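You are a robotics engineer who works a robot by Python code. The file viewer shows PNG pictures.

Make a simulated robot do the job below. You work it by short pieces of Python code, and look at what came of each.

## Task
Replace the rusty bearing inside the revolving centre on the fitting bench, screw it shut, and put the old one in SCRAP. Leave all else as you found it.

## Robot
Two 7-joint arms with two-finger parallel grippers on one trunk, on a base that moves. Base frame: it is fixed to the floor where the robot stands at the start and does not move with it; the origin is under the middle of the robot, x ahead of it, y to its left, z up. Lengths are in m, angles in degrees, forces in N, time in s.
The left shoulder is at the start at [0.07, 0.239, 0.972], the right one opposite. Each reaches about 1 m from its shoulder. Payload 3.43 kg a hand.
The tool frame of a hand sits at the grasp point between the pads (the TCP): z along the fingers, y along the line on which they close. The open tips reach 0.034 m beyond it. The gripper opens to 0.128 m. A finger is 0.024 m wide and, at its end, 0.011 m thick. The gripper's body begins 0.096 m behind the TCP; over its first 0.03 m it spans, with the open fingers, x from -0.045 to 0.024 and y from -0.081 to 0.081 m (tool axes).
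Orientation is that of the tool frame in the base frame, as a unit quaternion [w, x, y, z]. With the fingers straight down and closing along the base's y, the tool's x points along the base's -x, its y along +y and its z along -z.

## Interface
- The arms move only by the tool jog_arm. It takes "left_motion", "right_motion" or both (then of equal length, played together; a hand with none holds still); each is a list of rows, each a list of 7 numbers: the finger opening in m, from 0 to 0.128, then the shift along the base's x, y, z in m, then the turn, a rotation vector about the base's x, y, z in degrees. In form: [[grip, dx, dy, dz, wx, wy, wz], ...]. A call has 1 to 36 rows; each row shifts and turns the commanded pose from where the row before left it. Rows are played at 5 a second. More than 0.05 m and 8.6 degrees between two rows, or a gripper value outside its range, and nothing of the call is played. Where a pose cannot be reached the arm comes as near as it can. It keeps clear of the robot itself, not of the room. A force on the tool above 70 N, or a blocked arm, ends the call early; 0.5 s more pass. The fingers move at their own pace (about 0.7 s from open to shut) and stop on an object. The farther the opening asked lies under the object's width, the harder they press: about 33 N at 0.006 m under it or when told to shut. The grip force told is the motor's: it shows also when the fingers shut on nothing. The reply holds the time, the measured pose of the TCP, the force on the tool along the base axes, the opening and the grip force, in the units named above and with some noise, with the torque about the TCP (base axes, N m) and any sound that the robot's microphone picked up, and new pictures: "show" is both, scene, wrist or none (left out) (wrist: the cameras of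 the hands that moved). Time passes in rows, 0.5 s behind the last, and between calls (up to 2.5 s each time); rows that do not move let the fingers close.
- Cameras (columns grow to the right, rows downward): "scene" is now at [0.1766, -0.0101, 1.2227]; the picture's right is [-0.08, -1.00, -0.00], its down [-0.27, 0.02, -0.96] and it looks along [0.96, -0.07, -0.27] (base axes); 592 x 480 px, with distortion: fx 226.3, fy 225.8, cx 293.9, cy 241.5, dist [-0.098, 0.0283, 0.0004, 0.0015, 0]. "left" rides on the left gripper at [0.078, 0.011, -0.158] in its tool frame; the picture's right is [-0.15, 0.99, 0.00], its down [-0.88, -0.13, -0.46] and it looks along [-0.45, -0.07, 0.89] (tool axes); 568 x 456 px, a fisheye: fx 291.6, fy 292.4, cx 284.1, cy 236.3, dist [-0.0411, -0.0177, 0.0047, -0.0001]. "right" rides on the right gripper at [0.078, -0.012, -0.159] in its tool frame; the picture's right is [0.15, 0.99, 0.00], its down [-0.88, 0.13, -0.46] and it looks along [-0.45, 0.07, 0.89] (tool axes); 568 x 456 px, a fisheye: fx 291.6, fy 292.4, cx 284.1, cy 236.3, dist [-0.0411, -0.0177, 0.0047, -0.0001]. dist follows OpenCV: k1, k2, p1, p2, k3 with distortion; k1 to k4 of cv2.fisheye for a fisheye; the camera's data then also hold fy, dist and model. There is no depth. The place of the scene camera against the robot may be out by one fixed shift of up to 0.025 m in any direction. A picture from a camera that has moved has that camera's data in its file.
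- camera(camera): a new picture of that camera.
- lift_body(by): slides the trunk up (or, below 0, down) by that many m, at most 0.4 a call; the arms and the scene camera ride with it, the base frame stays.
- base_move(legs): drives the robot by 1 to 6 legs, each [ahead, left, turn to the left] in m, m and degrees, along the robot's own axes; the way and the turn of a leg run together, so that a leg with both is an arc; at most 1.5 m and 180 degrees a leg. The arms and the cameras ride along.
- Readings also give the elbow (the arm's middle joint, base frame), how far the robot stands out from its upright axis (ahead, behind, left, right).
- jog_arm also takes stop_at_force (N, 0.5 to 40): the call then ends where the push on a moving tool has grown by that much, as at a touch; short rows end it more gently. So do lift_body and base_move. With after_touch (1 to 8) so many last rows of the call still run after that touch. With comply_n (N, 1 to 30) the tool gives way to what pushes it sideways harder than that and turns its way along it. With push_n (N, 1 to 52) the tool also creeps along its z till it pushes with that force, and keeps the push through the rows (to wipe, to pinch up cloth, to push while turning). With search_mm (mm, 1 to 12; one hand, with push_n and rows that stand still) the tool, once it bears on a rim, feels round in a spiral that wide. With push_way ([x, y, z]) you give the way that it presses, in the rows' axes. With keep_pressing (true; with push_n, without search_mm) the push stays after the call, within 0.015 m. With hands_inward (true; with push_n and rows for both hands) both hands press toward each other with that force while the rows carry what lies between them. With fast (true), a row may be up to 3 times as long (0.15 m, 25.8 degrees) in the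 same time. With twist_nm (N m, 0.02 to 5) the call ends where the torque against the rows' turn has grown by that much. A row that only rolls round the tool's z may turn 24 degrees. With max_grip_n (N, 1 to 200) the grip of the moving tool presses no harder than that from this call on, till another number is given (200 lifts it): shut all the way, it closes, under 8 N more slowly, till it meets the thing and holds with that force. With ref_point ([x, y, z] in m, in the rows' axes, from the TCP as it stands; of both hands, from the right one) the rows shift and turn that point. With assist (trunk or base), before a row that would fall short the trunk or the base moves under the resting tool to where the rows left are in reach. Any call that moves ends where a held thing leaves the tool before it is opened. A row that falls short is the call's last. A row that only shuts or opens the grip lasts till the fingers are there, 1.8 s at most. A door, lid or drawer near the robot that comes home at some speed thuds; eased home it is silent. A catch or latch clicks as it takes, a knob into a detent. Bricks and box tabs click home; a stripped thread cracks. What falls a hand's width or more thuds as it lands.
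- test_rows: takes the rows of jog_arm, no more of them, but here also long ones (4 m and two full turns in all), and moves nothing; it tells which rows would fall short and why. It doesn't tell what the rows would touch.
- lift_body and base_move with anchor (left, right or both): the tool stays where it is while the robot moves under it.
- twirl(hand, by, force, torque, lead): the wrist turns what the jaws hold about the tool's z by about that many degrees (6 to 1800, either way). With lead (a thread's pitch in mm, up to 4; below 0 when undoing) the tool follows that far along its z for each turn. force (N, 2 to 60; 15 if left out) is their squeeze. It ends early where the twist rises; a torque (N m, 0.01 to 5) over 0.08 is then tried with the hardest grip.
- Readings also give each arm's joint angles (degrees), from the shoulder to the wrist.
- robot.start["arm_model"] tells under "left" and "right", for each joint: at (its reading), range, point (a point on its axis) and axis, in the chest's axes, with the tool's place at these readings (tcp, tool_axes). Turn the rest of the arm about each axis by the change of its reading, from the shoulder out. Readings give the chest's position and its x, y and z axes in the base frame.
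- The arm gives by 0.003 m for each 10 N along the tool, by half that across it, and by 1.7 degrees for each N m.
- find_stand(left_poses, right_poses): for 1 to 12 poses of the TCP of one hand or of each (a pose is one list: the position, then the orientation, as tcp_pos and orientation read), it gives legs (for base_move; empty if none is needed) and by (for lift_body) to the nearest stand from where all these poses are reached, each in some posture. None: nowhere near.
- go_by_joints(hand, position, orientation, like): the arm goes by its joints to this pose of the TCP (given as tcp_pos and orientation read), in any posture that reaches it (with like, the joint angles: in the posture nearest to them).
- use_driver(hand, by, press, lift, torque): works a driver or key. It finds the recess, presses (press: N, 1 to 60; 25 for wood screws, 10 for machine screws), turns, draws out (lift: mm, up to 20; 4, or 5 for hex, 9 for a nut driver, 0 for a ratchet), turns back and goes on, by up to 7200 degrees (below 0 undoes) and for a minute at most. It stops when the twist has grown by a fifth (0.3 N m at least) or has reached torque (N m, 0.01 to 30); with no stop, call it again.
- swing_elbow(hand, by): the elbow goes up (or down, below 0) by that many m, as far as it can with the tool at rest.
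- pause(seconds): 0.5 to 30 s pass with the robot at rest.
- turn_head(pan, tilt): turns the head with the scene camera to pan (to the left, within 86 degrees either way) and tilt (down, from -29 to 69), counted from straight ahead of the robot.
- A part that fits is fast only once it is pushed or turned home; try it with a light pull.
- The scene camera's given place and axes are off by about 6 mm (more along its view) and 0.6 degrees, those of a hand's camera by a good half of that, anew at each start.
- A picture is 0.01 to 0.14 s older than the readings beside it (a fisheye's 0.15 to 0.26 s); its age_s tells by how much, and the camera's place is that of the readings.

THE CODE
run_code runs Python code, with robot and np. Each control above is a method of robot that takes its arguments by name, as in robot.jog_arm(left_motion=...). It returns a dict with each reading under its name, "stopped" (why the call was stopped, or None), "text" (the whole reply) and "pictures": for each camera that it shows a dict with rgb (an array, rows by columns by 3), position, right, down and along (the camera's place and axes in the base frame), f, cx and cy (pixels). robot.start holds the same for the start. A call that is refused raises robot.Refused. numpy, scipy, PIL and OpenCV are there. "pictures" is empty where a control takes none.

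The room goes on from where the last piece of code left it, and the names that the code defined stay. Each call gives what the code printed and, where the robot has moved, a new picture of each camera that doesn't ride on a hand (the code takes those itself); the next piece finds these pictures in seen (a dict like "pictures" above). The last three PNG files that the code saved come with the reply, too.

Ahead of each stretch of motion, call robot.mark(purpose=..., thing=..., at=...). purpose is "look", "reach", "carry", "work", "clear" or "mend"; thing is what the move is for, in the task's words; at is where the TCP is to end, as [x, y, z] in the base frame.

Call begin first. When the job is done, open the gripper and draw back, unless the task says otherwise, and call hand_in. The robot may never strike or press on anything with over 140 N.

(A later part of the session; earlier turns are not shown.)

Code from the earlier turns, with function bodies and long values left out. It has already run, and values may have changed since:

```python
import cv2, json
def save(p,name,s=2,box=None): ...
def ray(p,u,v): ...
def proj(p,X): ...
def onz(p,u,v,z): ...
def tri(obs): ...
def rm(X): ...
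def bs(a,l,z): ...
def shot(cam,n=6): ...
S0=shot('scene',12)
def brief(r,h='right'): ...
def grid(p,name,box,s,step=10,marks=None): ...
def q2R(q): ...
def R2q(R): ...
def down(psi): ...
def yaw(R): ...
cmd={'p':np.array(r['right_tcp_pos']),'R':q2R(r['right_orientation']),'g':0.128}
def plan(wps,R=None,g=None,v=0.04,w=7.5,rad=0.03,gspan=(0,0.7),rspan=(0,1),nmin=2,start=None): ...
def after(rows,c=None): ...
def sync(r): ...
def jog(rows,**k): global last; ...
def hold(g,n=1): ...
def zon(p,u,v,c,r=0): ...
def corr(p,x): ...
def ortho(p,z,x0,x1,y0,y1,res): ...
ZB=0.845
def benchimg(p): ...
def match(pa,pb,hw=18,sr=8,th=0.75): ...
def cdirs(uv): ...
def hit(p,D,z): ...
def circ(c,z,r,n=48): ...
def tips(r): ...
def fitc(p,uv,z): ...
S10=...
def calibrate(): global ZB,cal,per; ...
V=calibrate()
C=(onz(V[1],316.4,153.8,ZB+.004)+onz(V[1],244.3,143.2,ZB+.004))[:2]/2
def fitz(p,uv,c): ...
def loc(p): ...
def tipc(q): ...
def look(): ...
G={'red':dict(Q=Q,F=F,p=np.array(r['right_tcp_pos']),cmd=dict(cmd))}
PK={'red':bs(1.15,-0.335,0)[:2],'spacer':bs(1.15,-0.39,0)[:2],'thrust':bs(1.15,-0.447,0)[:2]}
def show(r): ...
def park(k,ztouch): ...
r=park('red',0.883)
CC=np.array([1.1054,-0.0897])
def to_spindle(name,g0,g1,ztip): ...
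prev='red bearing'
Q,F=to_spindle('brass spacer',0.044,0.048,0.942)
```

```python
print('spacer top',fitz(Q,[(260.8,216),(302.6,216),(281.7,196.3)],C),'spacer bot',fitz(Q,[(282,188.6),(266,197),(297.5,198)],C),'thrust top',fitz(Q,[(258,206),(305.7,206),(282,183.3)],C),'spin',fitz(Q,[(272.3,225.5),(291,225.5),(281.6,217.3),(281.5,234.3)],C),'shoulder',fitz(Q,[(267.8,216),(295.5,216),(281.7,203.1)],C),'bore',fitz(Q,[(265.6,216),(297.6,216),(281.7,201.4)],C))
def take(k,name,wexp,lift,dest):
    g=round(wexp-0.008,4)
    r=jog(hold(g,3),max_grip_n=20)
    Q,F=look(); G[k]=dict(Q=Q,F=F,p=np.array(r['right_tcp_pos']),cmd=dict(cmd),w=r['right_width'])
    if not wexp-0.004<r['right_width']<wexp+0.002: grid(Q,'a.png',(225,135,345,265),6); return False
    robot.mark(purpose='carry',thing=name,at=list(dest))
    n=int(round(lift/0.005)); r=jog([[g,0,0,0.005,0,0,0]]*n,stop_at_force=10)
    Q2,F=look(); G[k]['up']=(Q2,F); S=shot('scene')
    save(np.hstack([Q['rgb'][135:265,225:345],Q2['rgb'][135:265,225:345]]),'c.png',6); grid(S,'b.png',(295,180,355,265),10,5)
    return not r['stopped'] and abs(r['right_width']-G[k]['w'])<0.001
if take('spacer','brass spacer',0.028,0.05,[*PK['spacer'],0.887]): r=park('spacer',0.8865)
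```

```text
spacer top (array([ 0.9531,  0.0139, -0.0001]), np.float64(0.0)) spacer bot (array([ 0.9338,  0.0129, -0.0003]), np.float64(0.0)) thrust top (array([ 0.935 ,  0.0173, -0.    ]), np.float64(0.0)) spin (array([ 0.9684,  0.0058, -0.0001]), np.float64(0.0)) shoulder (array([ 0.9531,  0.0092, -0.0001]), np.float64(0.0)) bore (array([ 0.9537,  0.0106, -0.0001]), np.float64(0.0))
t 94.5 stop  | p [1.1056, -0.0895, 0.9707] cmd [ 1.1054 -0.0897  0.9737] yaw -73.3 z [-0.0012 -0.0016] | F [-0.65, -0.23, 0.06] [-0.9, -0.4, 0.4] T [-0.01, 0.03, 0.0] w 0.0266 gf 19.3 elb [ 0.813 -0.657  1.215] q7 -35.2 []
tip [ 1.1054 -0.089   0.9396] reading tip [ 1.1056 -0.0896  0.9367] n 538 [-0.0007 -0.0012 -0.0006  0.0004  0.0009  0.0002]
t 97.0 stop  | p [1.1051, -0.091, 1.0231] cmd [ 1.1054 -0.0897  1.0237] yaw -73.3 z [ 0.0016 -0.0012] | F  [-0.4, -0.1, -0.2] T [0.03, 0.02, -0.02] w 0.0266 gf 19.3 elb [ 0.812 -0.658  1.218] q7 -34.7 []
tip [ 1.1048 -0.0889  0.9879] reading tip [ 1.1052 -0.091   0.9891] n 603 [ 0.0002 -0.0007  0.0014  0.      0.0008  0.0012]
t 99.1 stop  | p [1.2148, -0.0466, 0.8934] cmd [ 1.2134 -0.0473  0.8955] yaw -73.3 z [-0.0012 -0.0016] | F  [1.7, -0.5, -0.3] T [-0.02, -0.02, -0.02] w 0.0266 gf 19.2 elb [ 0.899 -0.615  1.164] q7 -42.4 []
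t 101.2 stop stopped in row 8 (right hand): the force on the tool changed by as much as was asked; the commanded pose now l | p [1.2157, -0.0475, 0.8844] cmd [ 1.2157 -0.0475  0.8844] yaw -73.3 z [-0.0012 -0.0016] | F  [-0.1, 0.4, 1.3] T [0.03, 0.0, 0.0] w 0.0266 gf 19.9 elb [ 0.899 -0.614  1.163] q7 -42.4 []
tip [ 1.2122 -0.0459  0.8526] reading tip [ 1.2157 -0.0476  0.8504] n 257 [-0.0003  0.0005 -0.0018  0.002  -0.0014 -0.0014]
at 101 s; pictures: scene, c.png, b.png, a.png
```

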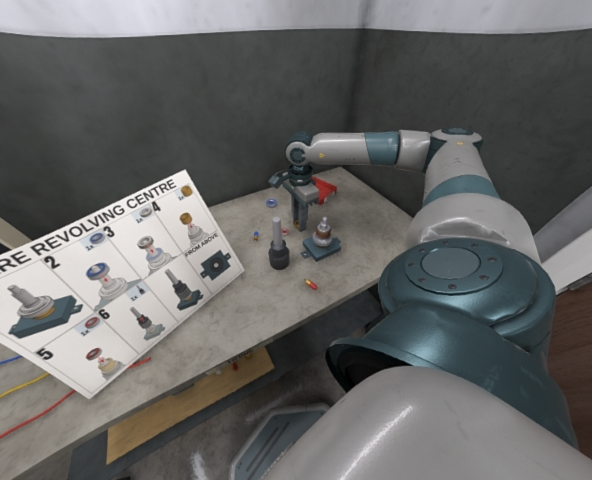

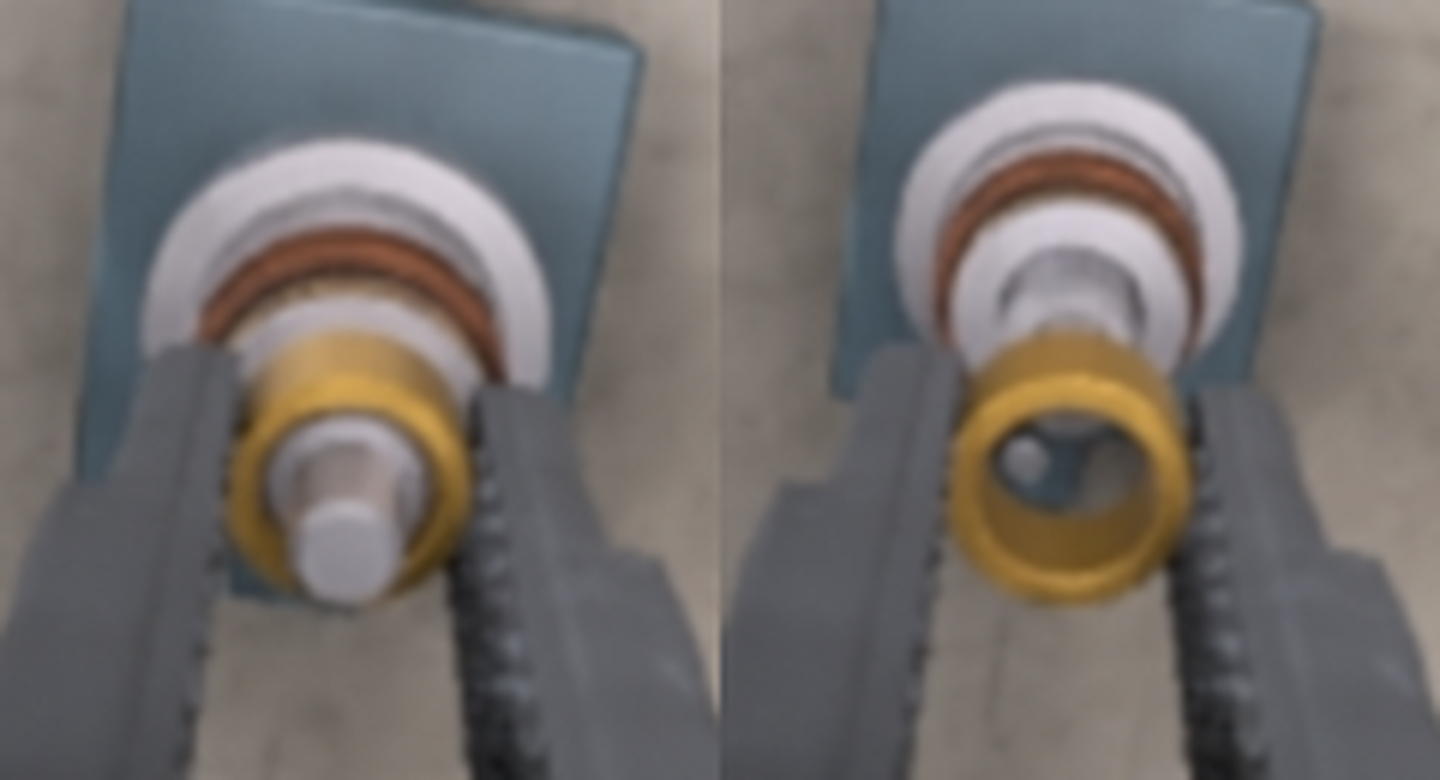

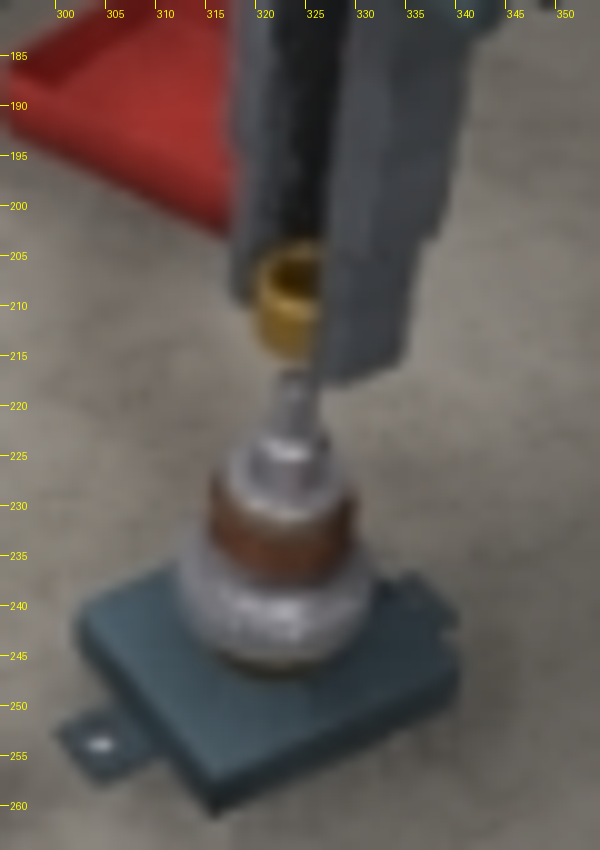

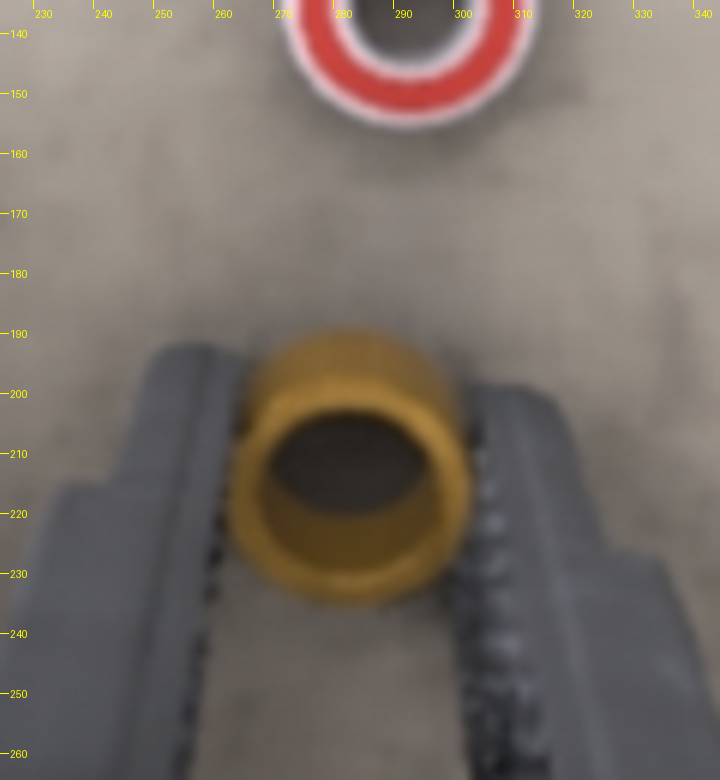

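```python
prev='brass spacer'
Q,F=to_spindle('thrust bearing',0.044,0.055,0.9305)
```

```text
t 101.5 stop  | p [1.2154, -0.0473, 0.8843] cmd [ 1.2157 -0.0475  0.8844] yaw -73.3 z [-0.0012 -0.0016] | F [0.29, -0.32, 0.8] [1.6, 0.2, 1.5] T [-0.03, -0.13, -0.01] w 0.0447 gf 0.5 elb [ 0.899 -0.614  1.163] q7 -42.4 []
t 104.4 stop  | p [1.1033, -0.0889, 0.9602] cmd [ 1.1054 -0.0897  0.9622] yaw -73.3 z [ 0.0016 -0.0012] | F [0.22, 0.28, 0.06] [-0.2, 0.1, 0.6] T [0.01, 0.03, -0.01] w 0.0555 gf 0.1 elb [ 0.813 -0.659  1.213] q7 -34.4 []
tip [ 1.1025 -0.0879  0.9289] reading tip [ 1.1034 -0.0889  0.9262] n 449 [-0.0005 -0.0002 -0.0018 -0.0004 -0.002   0.0014]
at 104 s; pictures: scene, a.png, b.png
```

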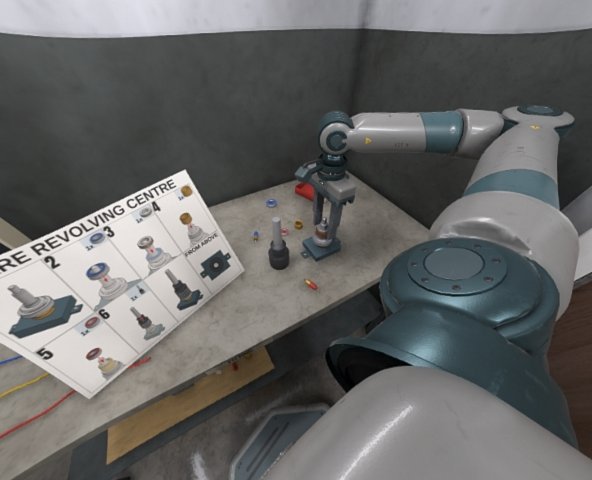

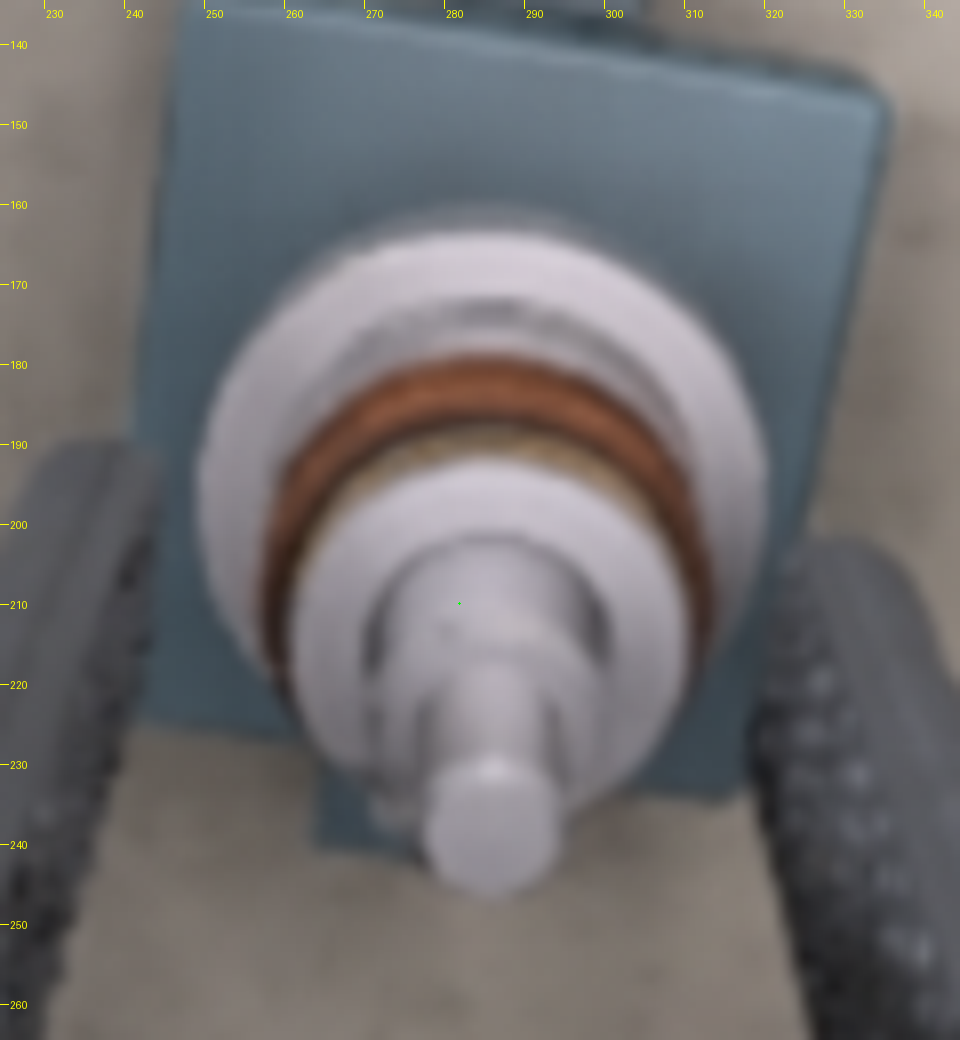

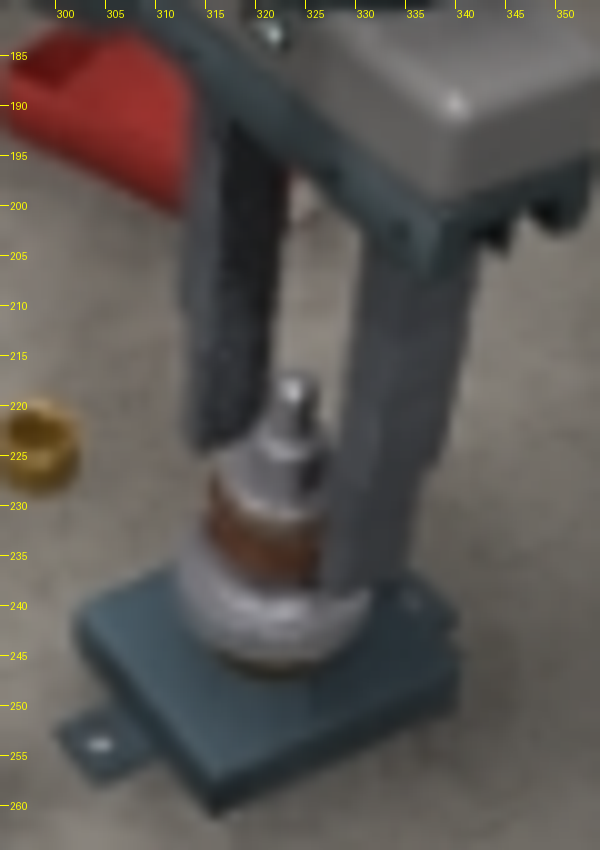

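```python
print('rust top',fitz(Q,[(256.2,211),(314.3,211),(285.5,184.2)],C),'rust bot',fitz(Q,[(285.5,178.6),(265,188),(306,188.5)],C),'bore',fitz(Q,[(269.7,215),(301,215),(285.5,200.8)],C))
r=jog([[0.046,0.0015,0.0002,0.0007,0,0,0]])
if take('thrust','thrust bearing',0.035,0.06,[*PK['thrust'],0.885]): r=park('thrust',0.884)
```

```text
rust top (array([0.929 , 0.0206, 0.    ]), np.float64(0.0)) rust bot (array([0.9113, 0.0196, 0.0002]), np.float64(0.0)) bore (array([0.9351, 0.0108, 0.    ]), np.float64(0.0))
t 105.1 stop  | p [1.105, -0.0876, 0.9608] cmd [ 1.1069 -0.0895  0.9629] yaw -73.3 z [ 0.0004 -0.0028] | F  [-0.9, 0.2, -0.7] T [0.0, 0.01, -0.04] w 0.0457 gf 0.0 elb [ 0.814 -0.657  1.217] q7 -34.5 []
t 106.5 stop  | p [1.1038, -0.0883, 0.9621] cmd [ 1.1069 -0.0895  0.9629] yaw -73.3 z [-0.0012 -0.0016] | F [1.08, -0.08, 0.49] [2.2, 0.2, 1.3] T [0.0, -0.06, 0.0] w 0.0332 gf 19.4 elb [ 0.814 -0.657  1.217] q7 -34.6 []
tip [ 1.1042 -0.0873  0.9297] reading tip [ 1.1038 -0.0884  0.9281] n 476 [-0.0008  0.0001 -0.0018  0.0007 -0.0018  0.0013]
t 109.5 stop  | p [1.1054, -0.0901, 1.0222] cmd [ 1.1069 -0.0895  1.0229] yaw -73.2 z [-0.0012 -0.0016] | F  [-0.1, 0.2, -0.3] T [0.03, 0.01, 0.02] w 0.0332 gf 19.7 elb [ 0.817 -0.654  1.215] q7 -34.7 []
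tip [ 1.104  -0.089   0.9887] reading tip [ 1.1054 -0.0902  0.9882] n 545 [-0.0009  0.0004  0.0004  0.0023  0.0019  0.0032]
t 111.8 stop  | p [1.2284, -0.1022, 0.893] cmd [ 1.2296 -0.102   0.893 ] yaw -73.5 z [-0.0028 -0.0004] | F  [0.8, 0.1, -0.8] T [0.0, 0.0, 0.01] w 0.0332 gf 19.8 elb [ 0.866 -0.639  1.177] q7 -50.4 []
t 113.8 stop stopped in row 7 (right hand): the force on the tool changed by as much as was asked; the commanded pose now l | p [1.228, -0.1013, 0.8845] cmd [ 1.228  -0.1013  0.8845] yaw -73.3 z [-0.0012 -0.0016] | F  [0.0, 0.1, 0.2] T [-0.01, 0.02, 0.02] w 0.0332 gf 19.3 elb [ 0.868 -0.634  1.172] q7 -50.4 []
tip [ 1.2259 -0.0997  0.8525] reading tip [ 1.228  -0.1014  0.8505] n 198 [-0.0019  0.0007 -0.0021  0.0021  0.0007 -0.0003]
at 114 s; pictures: scene, c.png, b.png, a.png
```

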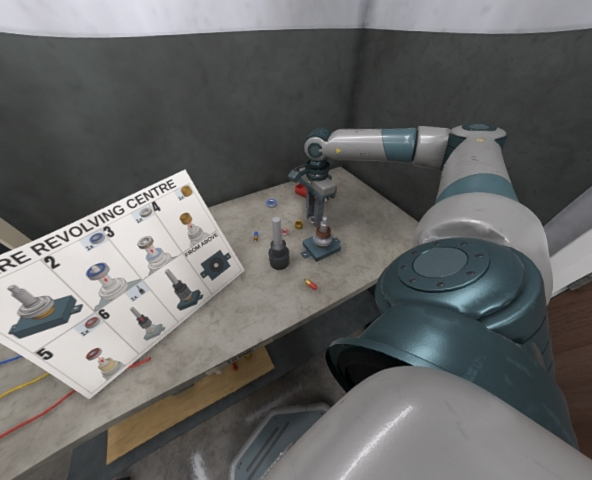

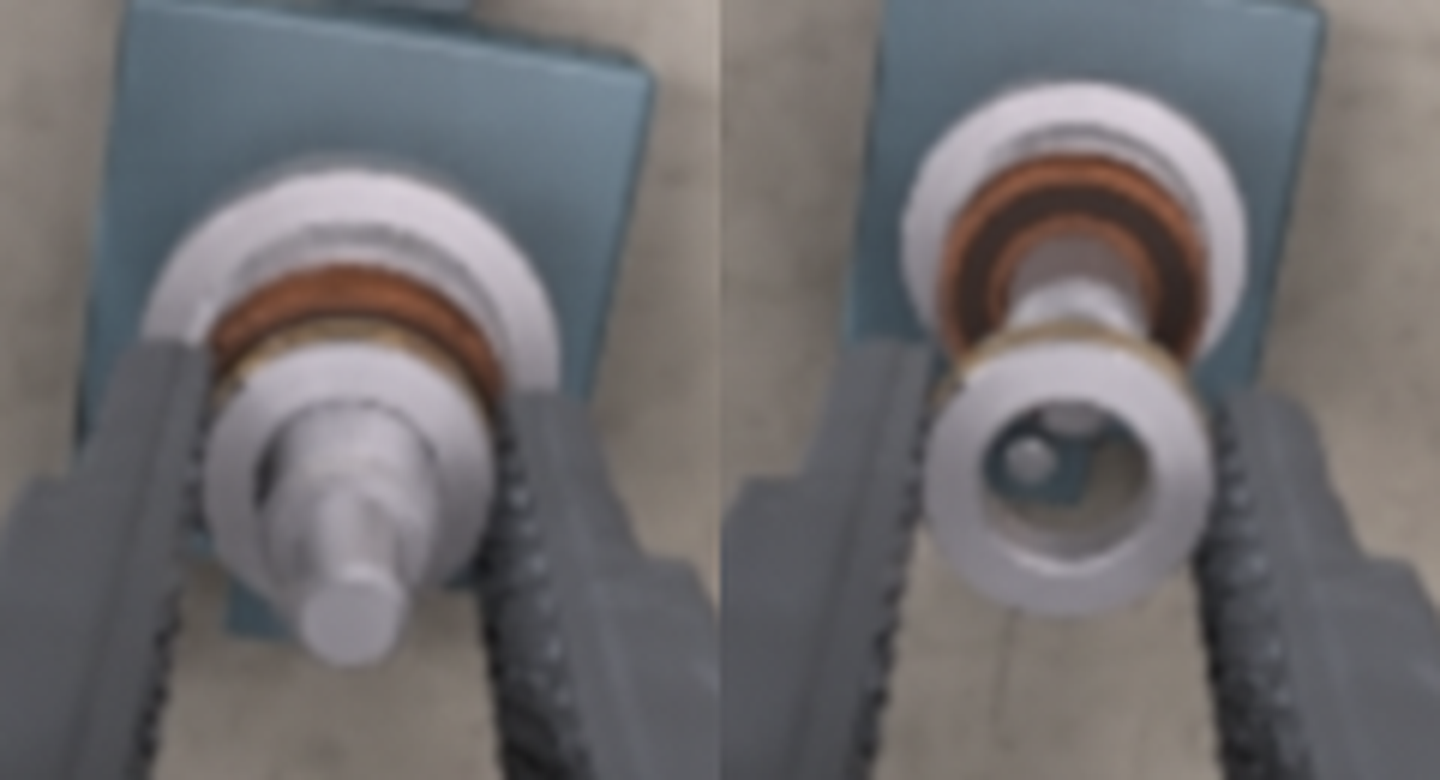

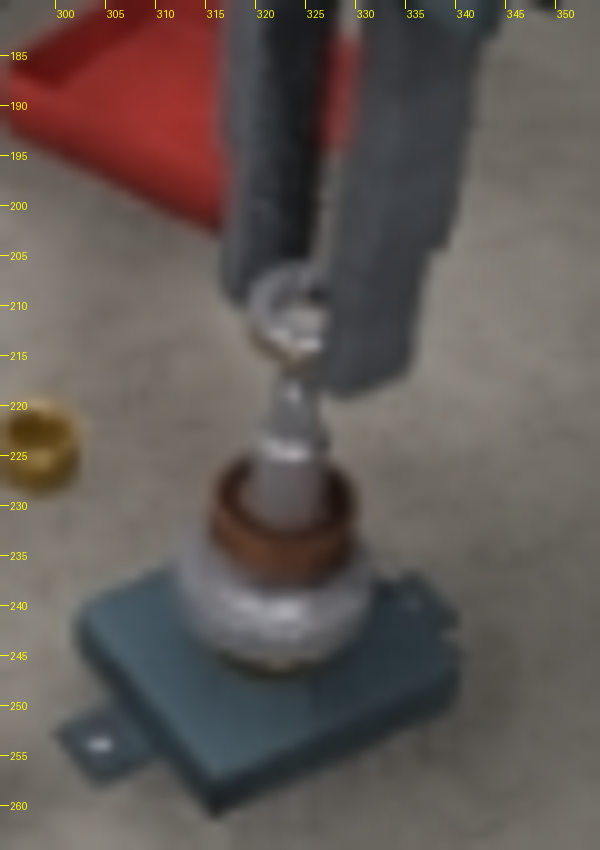

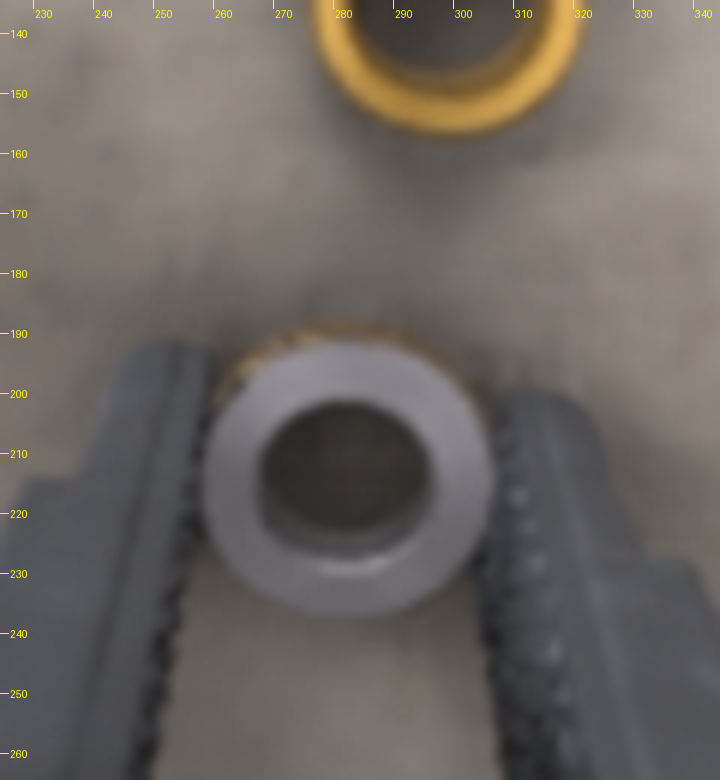

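```python
prev='thrust bearing'; CC=np.array([1.1062,-0.0898])
Q,F=to_spindle('rusty bearing',0.05,0.062,0.9185)
grid(V[4],'c.png',(360,140,500,330),6)
```

```text
t 114.3 stop  | p [1.2284, -0.1014, 0.8851] cmd [ 1.228  -0.1013  0.8845] yaw -73.3 z [0. 0.] | F [-0.25, -0.27, 1.13] [-0.3, -0.2, 0.8] T [0.01, 0.04, 0.02] w 0.05 gf 0.1 elb [ 0.869 -0.631  1.177] q7 -50.4 []
t 117.2 stop  | p [1.1044, -0.0914, 0.9496] cmd [ 1.1062 -0.0898  0.9502] yaw -73.3 z [ 0.0016 -0.0012] | F [0.11, 0.2, -0.14] [0.1, -0.9, 0.0] T [0.01, -0.01, -0.01] w 0.0627 gf 0.1 elb [ 0.812 -0.655  1.223] q7 -34.7 []
tip [ 1.1036 -0.0891  0.9191] reading tip [ 1.1045 -0.0914  0.9156] n 387 [-0.0005  0.0005 -0.0013  0.0008  0.0011  0.0014]
at 117 s; pictures: scene, a.png, b.png, c.png
```

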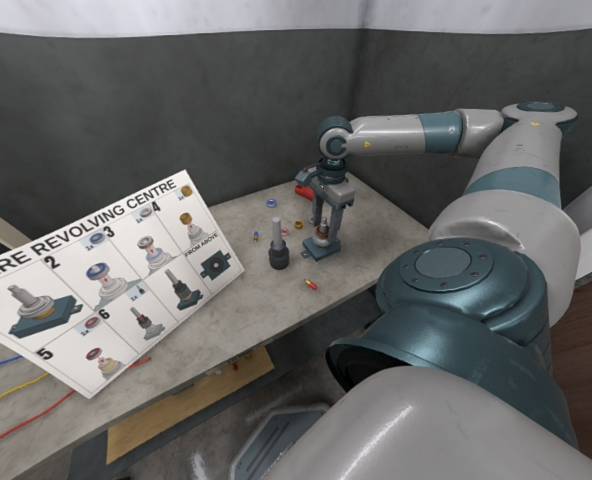

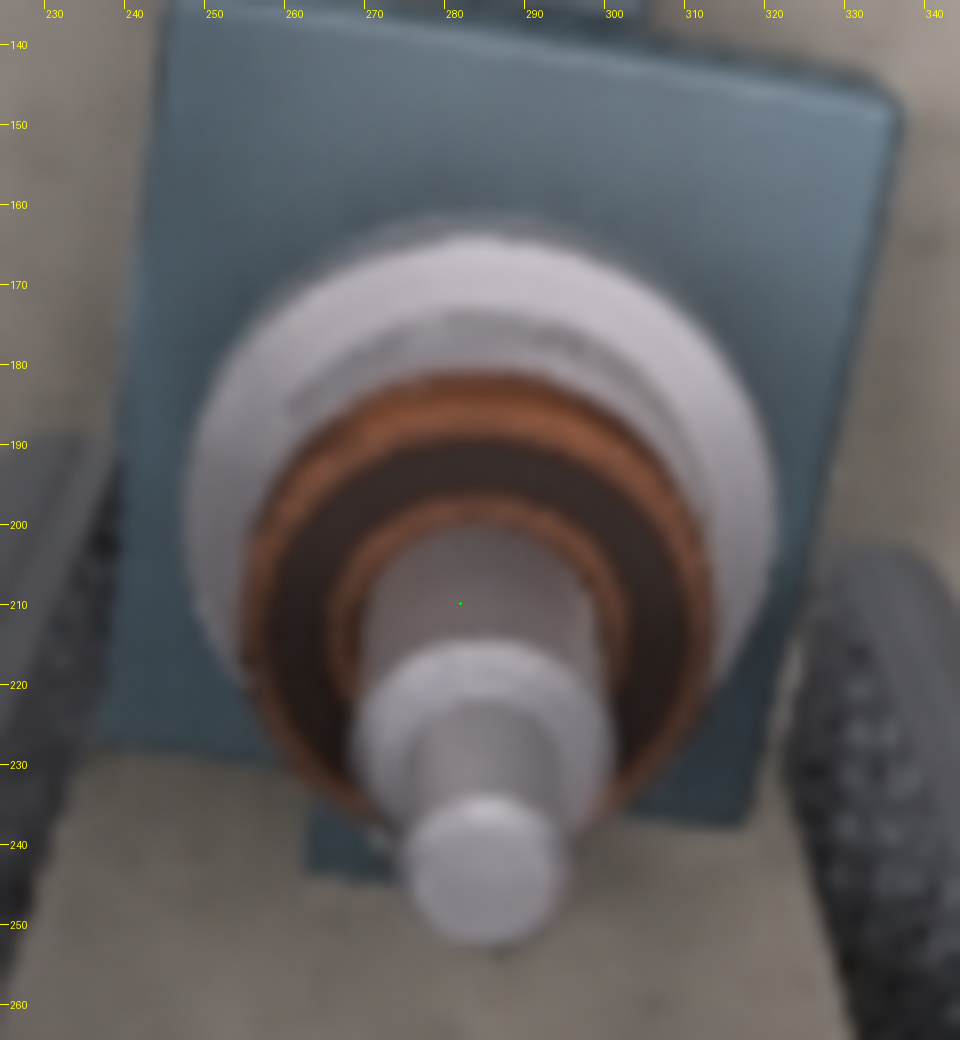

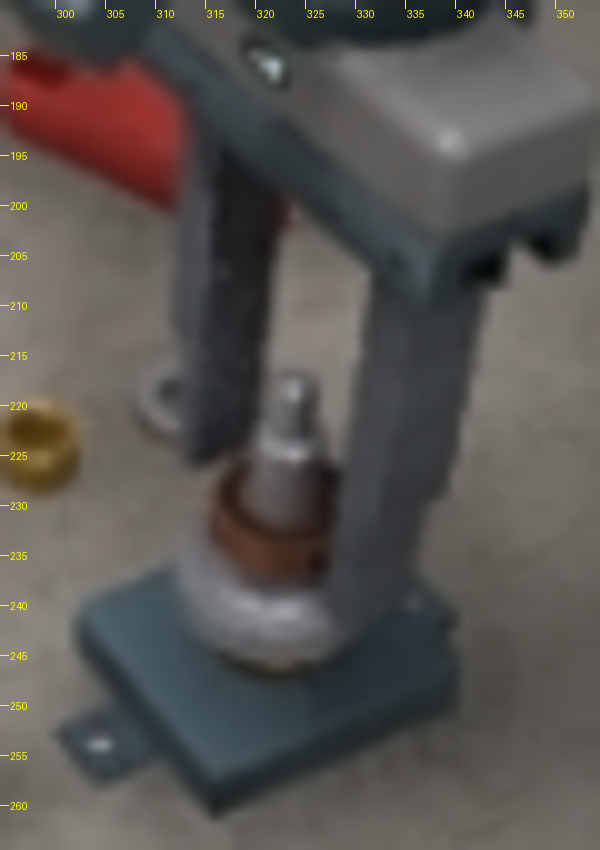

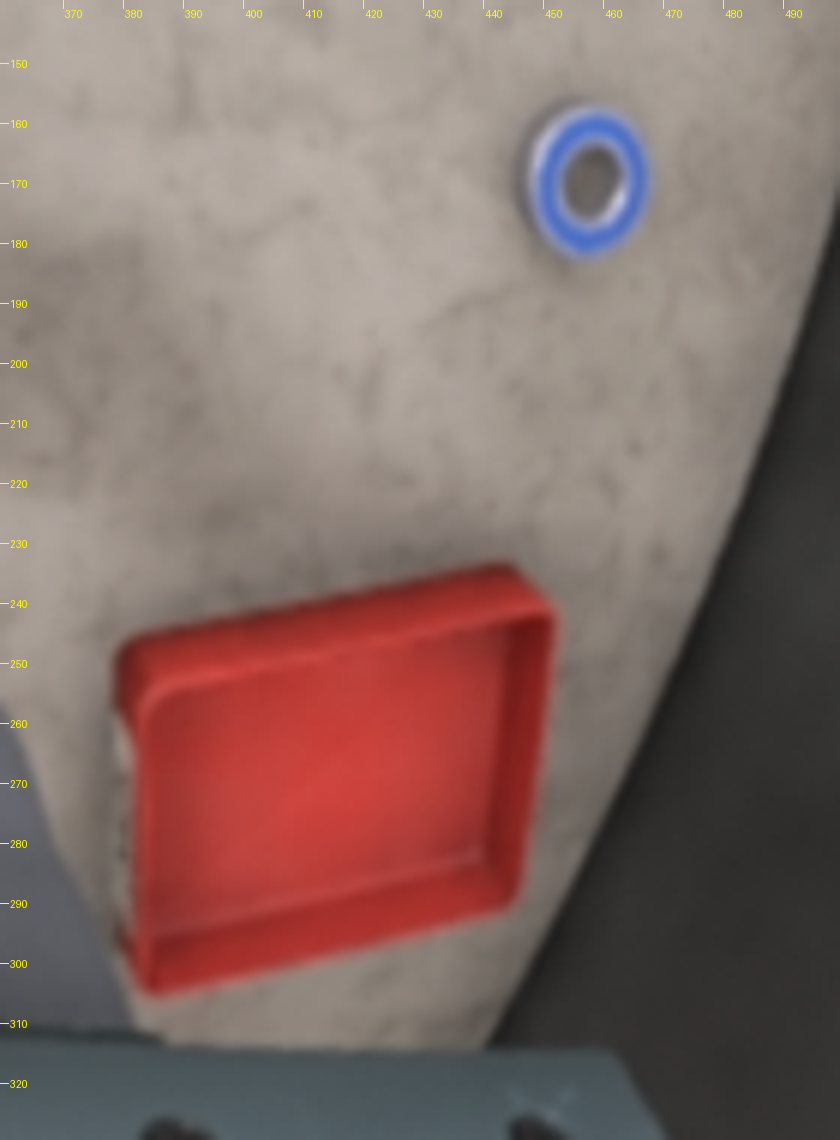

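```python
b0=onz(V[4],378,246,ZB); b1=onz(V[4],445,232.8,ZB); zt=zon(V[4],452.5,240.5,b1[:2]); print(b0,b1,zt)
T=np.array([onz(V[4],u,v,zt) for u,v in[(382.5,254.5),(452.5,240.3),(445.5,290.5),(382.5,306.5)]]); print(T,T.mean(0),rm(T.mean(0)),np.linalg.norm(T[1]-T[0]),np.linalg.norm(T[3]-T[0]),np.degrees(np.arctan2(*(T[1]-T[0])[[1,0]])))
print('back edge',[rm(onz(V[4],u,v,ZB)) for u,v in[(440,313),(477,240),(497,180)]])
print('bearing',tri([(V[4],458,169.6),(V[6],479,184),(V[1],614.5/2.2-.5,646/2.2-.5)]),onz(V[6],479,184,ZB+.012))
NB=onz(V[6],479,184,ZB+.012)[:2]; print(rm([*NB,0]))
def label(p):
    s=np.linspace(-.1,1.1,600);z=np.linspace(zt+.012,ZB-.014,260);Sg,Zg=np.meshgrid(s,z)
    X=T[0][None]+Sg.ravel()[:,None]*(T[3]-T[0])[None]; X[:,2]=Zg.ravel(); uv=proj(p,X).astype(np.float32)
    return cv2.remap(p['rgb'],uv[:,0].reshape(Sg.shape),uv[:,1].reshape(Sg.shape),cv2.INTER_CUBIC)
save(np.vstack([label(x) for x in(S0,S10,V[4],V[0])]),'a.png',1)
```

```text
[ 1.3042 -0.1531  0.8482] [ 1.4078 -0.0792  0.8482] 0.8763720093437619
[[ 1.3028 -0.1528  0.8764]
 [ 1.4075 -0.0789  0.8764]
 [ 1.4694 -0.1652  0.8764]
 [ 1.3662 -0.2402  0.8764]] [ 1.3865 -0.1593  0.8764] [ 1.2841 -0.5465  0.8764] 0.12814511028433934 0.10787345279109156 35.23274282826017
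back edge [array([ 1.4053, -0.6541,  0.8482]), array([ 1.412 , -0.4784,  0.8482]), array([ 1.4106, -0.3584,  0.8482])]
bearing (array([1.3556, 0.0221, 0.8571]), [0.0006, 0.0004, 0.0002]) [1.3533 0.0216 0.8602]
[ 1.3037 -0.3637  0.    ]
at 117 s; pictures: a.png
```

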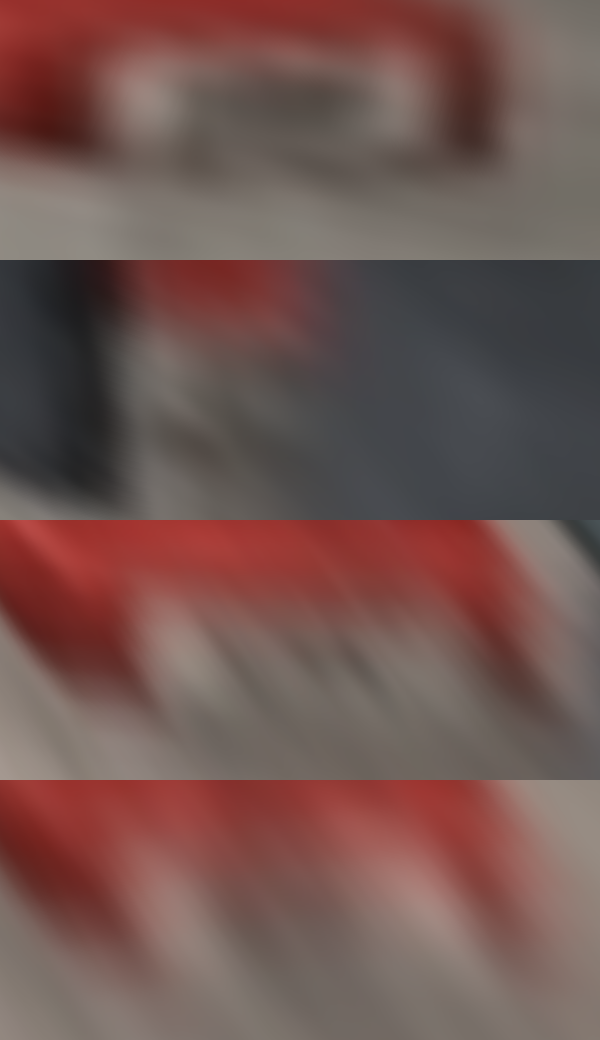

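```python
TR=np.array([1.381,-0.162])
r=jog([[0.054,0.001,0.0003,-0.001,0,0,0]])
if take('rusty','rusty bearing',0.042,0.07,[*TR,0.888]):
    rows=plan([[1.16,-0.135,1.02],[1.232,-0.183,0.96]],down(0),v=0.035,w=8.3)
    c=after(rows); print(robot.test_rows(right_motion=rows+[[cmd['g'],*(np.r_[TR,0.888]-c['p']),0,0,0],[cmd['g'],*(NB-TR),0,0,0,0]])['text'])
    r=jog(rows)
    Q,F=look(); Qlab=Q
    save(np.rot90(Q['rgb'][150:330,200:360],2).copy(),'a.png',7)
```

```text
t 118.0 stop  | p [1.1051, -0.0898, 0.9491] cmd [ 1.1072 -0.0895  0.9492] yaw -73.3 z [-0.0012 -0.0016] | F  [0.2, -1.4, 0.7] T [0.01, -0.01, 0.02] w 0.0537 gf 0.1 elb [ 0.815 -0.656  1.22 ] q7 -34.9 []
t 119.4 stop  | p [1.1048, -0.0903, 0.949] cmd [ 1.1072 -0.0895  0.9492] yaw -73.3 z [ 0.0032 -0.0024] | F [-0.11, -0.64, 0.12] [-0.1, -1.1, 0.0] T [0.0, 0.01, 0.0] w 0.0401 gf 19.3 elb [ 0.815 -0.656  1.222] q7 -34.7 []
tip [ 1.1053 -0.0888  0.9167] reading tip [ 1.1049 -0.0904  0.915 ] n 441 [ 0.0004  0.0016 -0.0002  0.0017 -0.0003  0.0007]
t 122.7 stop  | p [1.1073, -0.0883, 1.0194] cmd [ 1.1072 -0.0895  1.0192] yaw -73.3 z [ 0.0032 -0.0024] | F  [0.1, 0.3, -0.7] T [0.03, -0.02, 0.0] w 0.0401 gf 18.9 elb [ 0.814 -0.655  1.223] q7 -34.9 []
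tip [ 1.1068 -0.0887  0.9842] reading tip [ 1.1074 -0.0884  0.9854] n 527 [-0.0005  0.0001  0.0001  0.0013  0.0009  0.0016]
every row is in reach
t 125.6 stop  | p [1.2321, -0.1842, 0.9583] cmd [ 1.232 -0.183  0.96 ] yaw -0.0 z [0.004 0.006] | F  [0.3, -0.3, 0.0] T [-0.03, -0.01, 0.0] w 0.0401 gf 19.8 elb [ 0.813 -0.655  1.218] q7 -135.2 []
tip [ 1.229  -0.1832  0.9264] reading tip [ 1.2322 -0.184   0.9243] n 382 [ 0.0027 -0.0006 -0.0012 -0.002  -0.0013  0.0024]
at 126 s; pictures: scene, c.png, b.png, a.png
```

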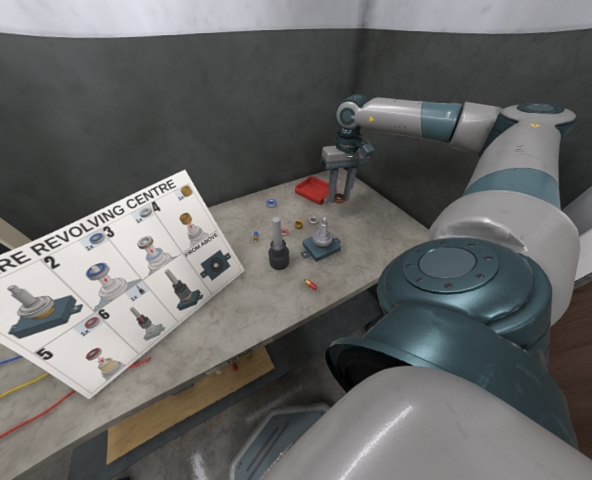

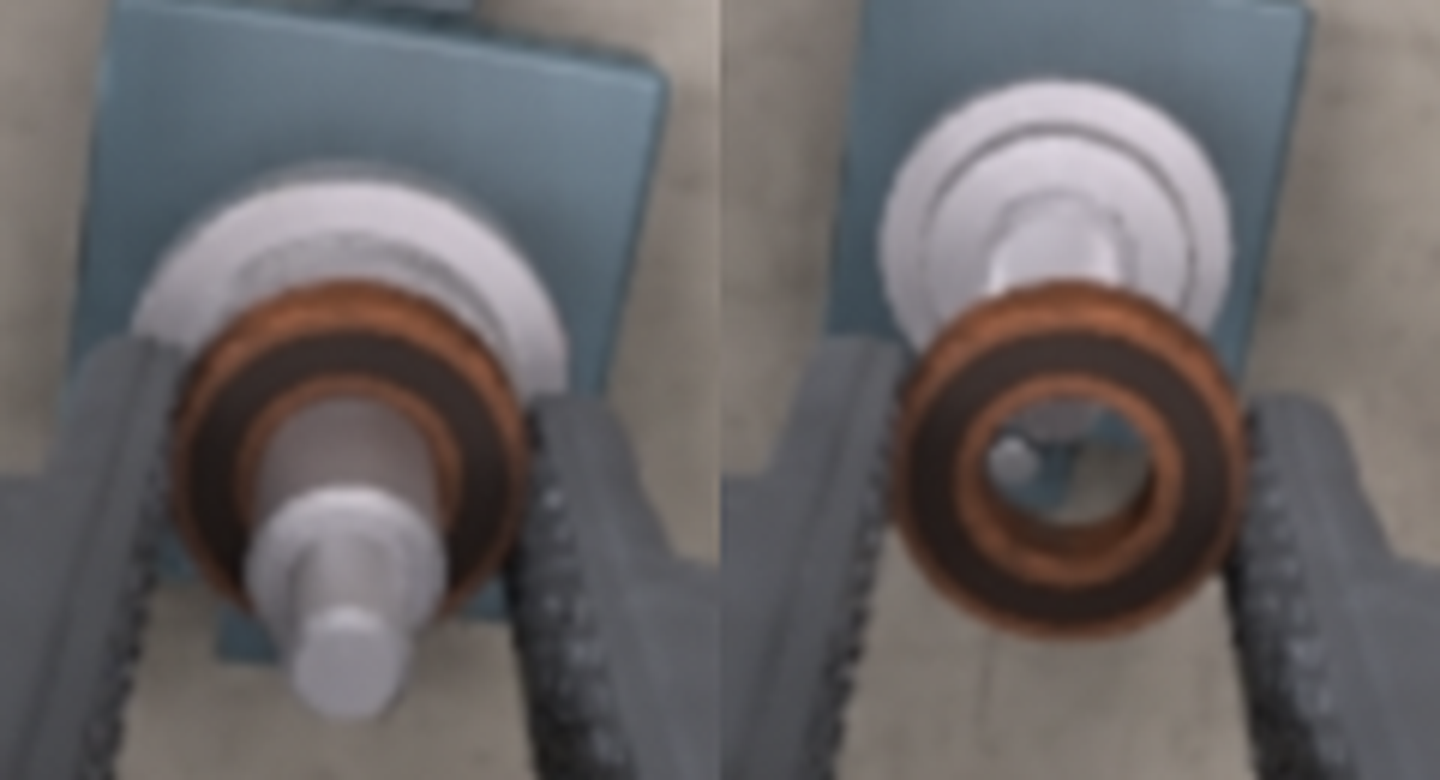

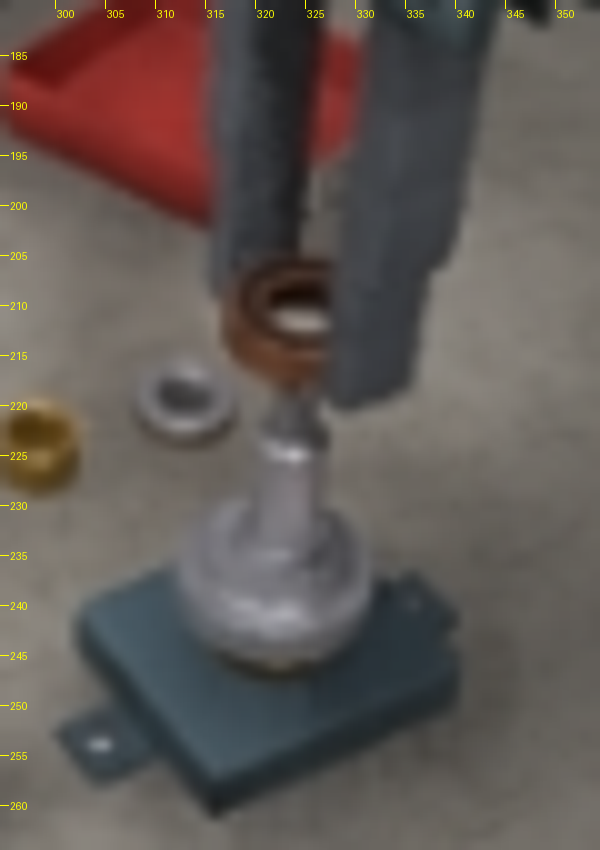

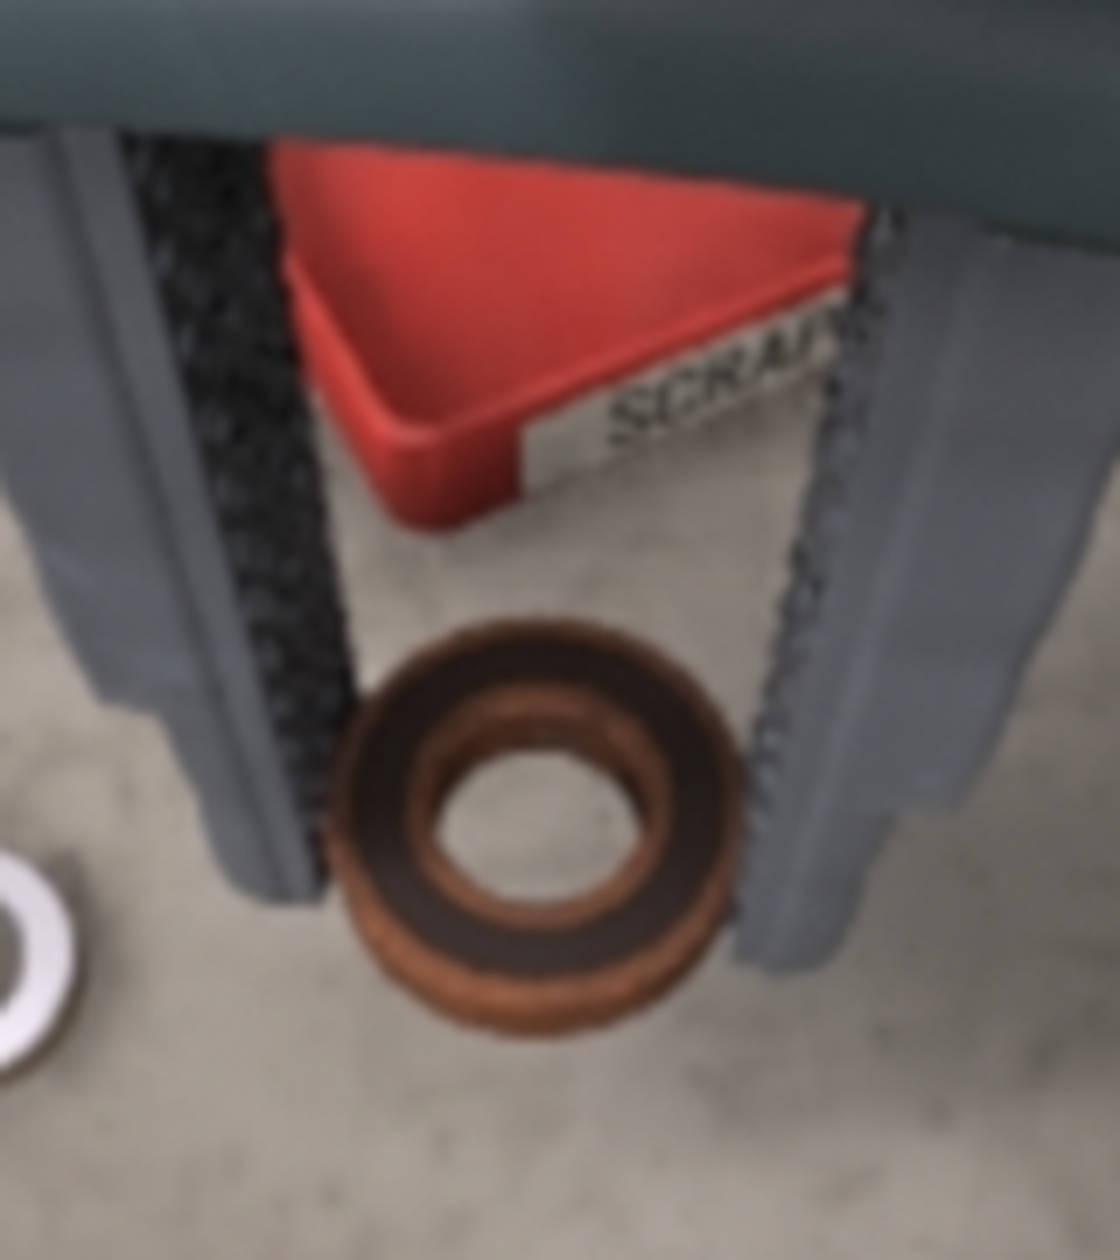

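```python
TR=np.array([1.385,-0.161]); PK['rusty']=TR
robot.mark(purpose='carry',thing='rusty bearing',at=[*TR,0.887])
r=park('rusty',0.887)
save(G['rusty']['park']['Q'],'a.png',2)
```

```text
t 127.9 stop  | p [1.3845, -0.1602, 0.8926] cmd [ 1.385 -0.161  0.896] yaw -0.1 z [0.002 0.006] | F  [0.1, 0.2, -0.6] T [-0.02, 0.0, -0.01] w 0.0401 gf 19.3 elb [ 0.942 -0.582  1.137] q7 -152.0 []
t 129.5 stop stopped in row 6 (right hand): the force on the tool changed by as much as was asked; the commanded pose now l | p [1.3839, -0.1601, 0.8883] cmd [ 1.3839 -0.1601  0.8883] yaw -0.1 z [0.002 0.004] | F  [-1.1, 0.4, -1.2] T [0.03, -0.02, 0.0] w 0.0401 gf 19.5 elb [ 0.941 -0.583  1.137] q7 -152.1 []
tip [ 1.3795 -0.1616  0.8564] reading tip [ 1.384  -0.16    0.8543] n 249 [ 0.002  -0.0018 -0.0033  0.0003 -0.0023  0.001 ]
at 130 s; pictures: scene, a.png
```

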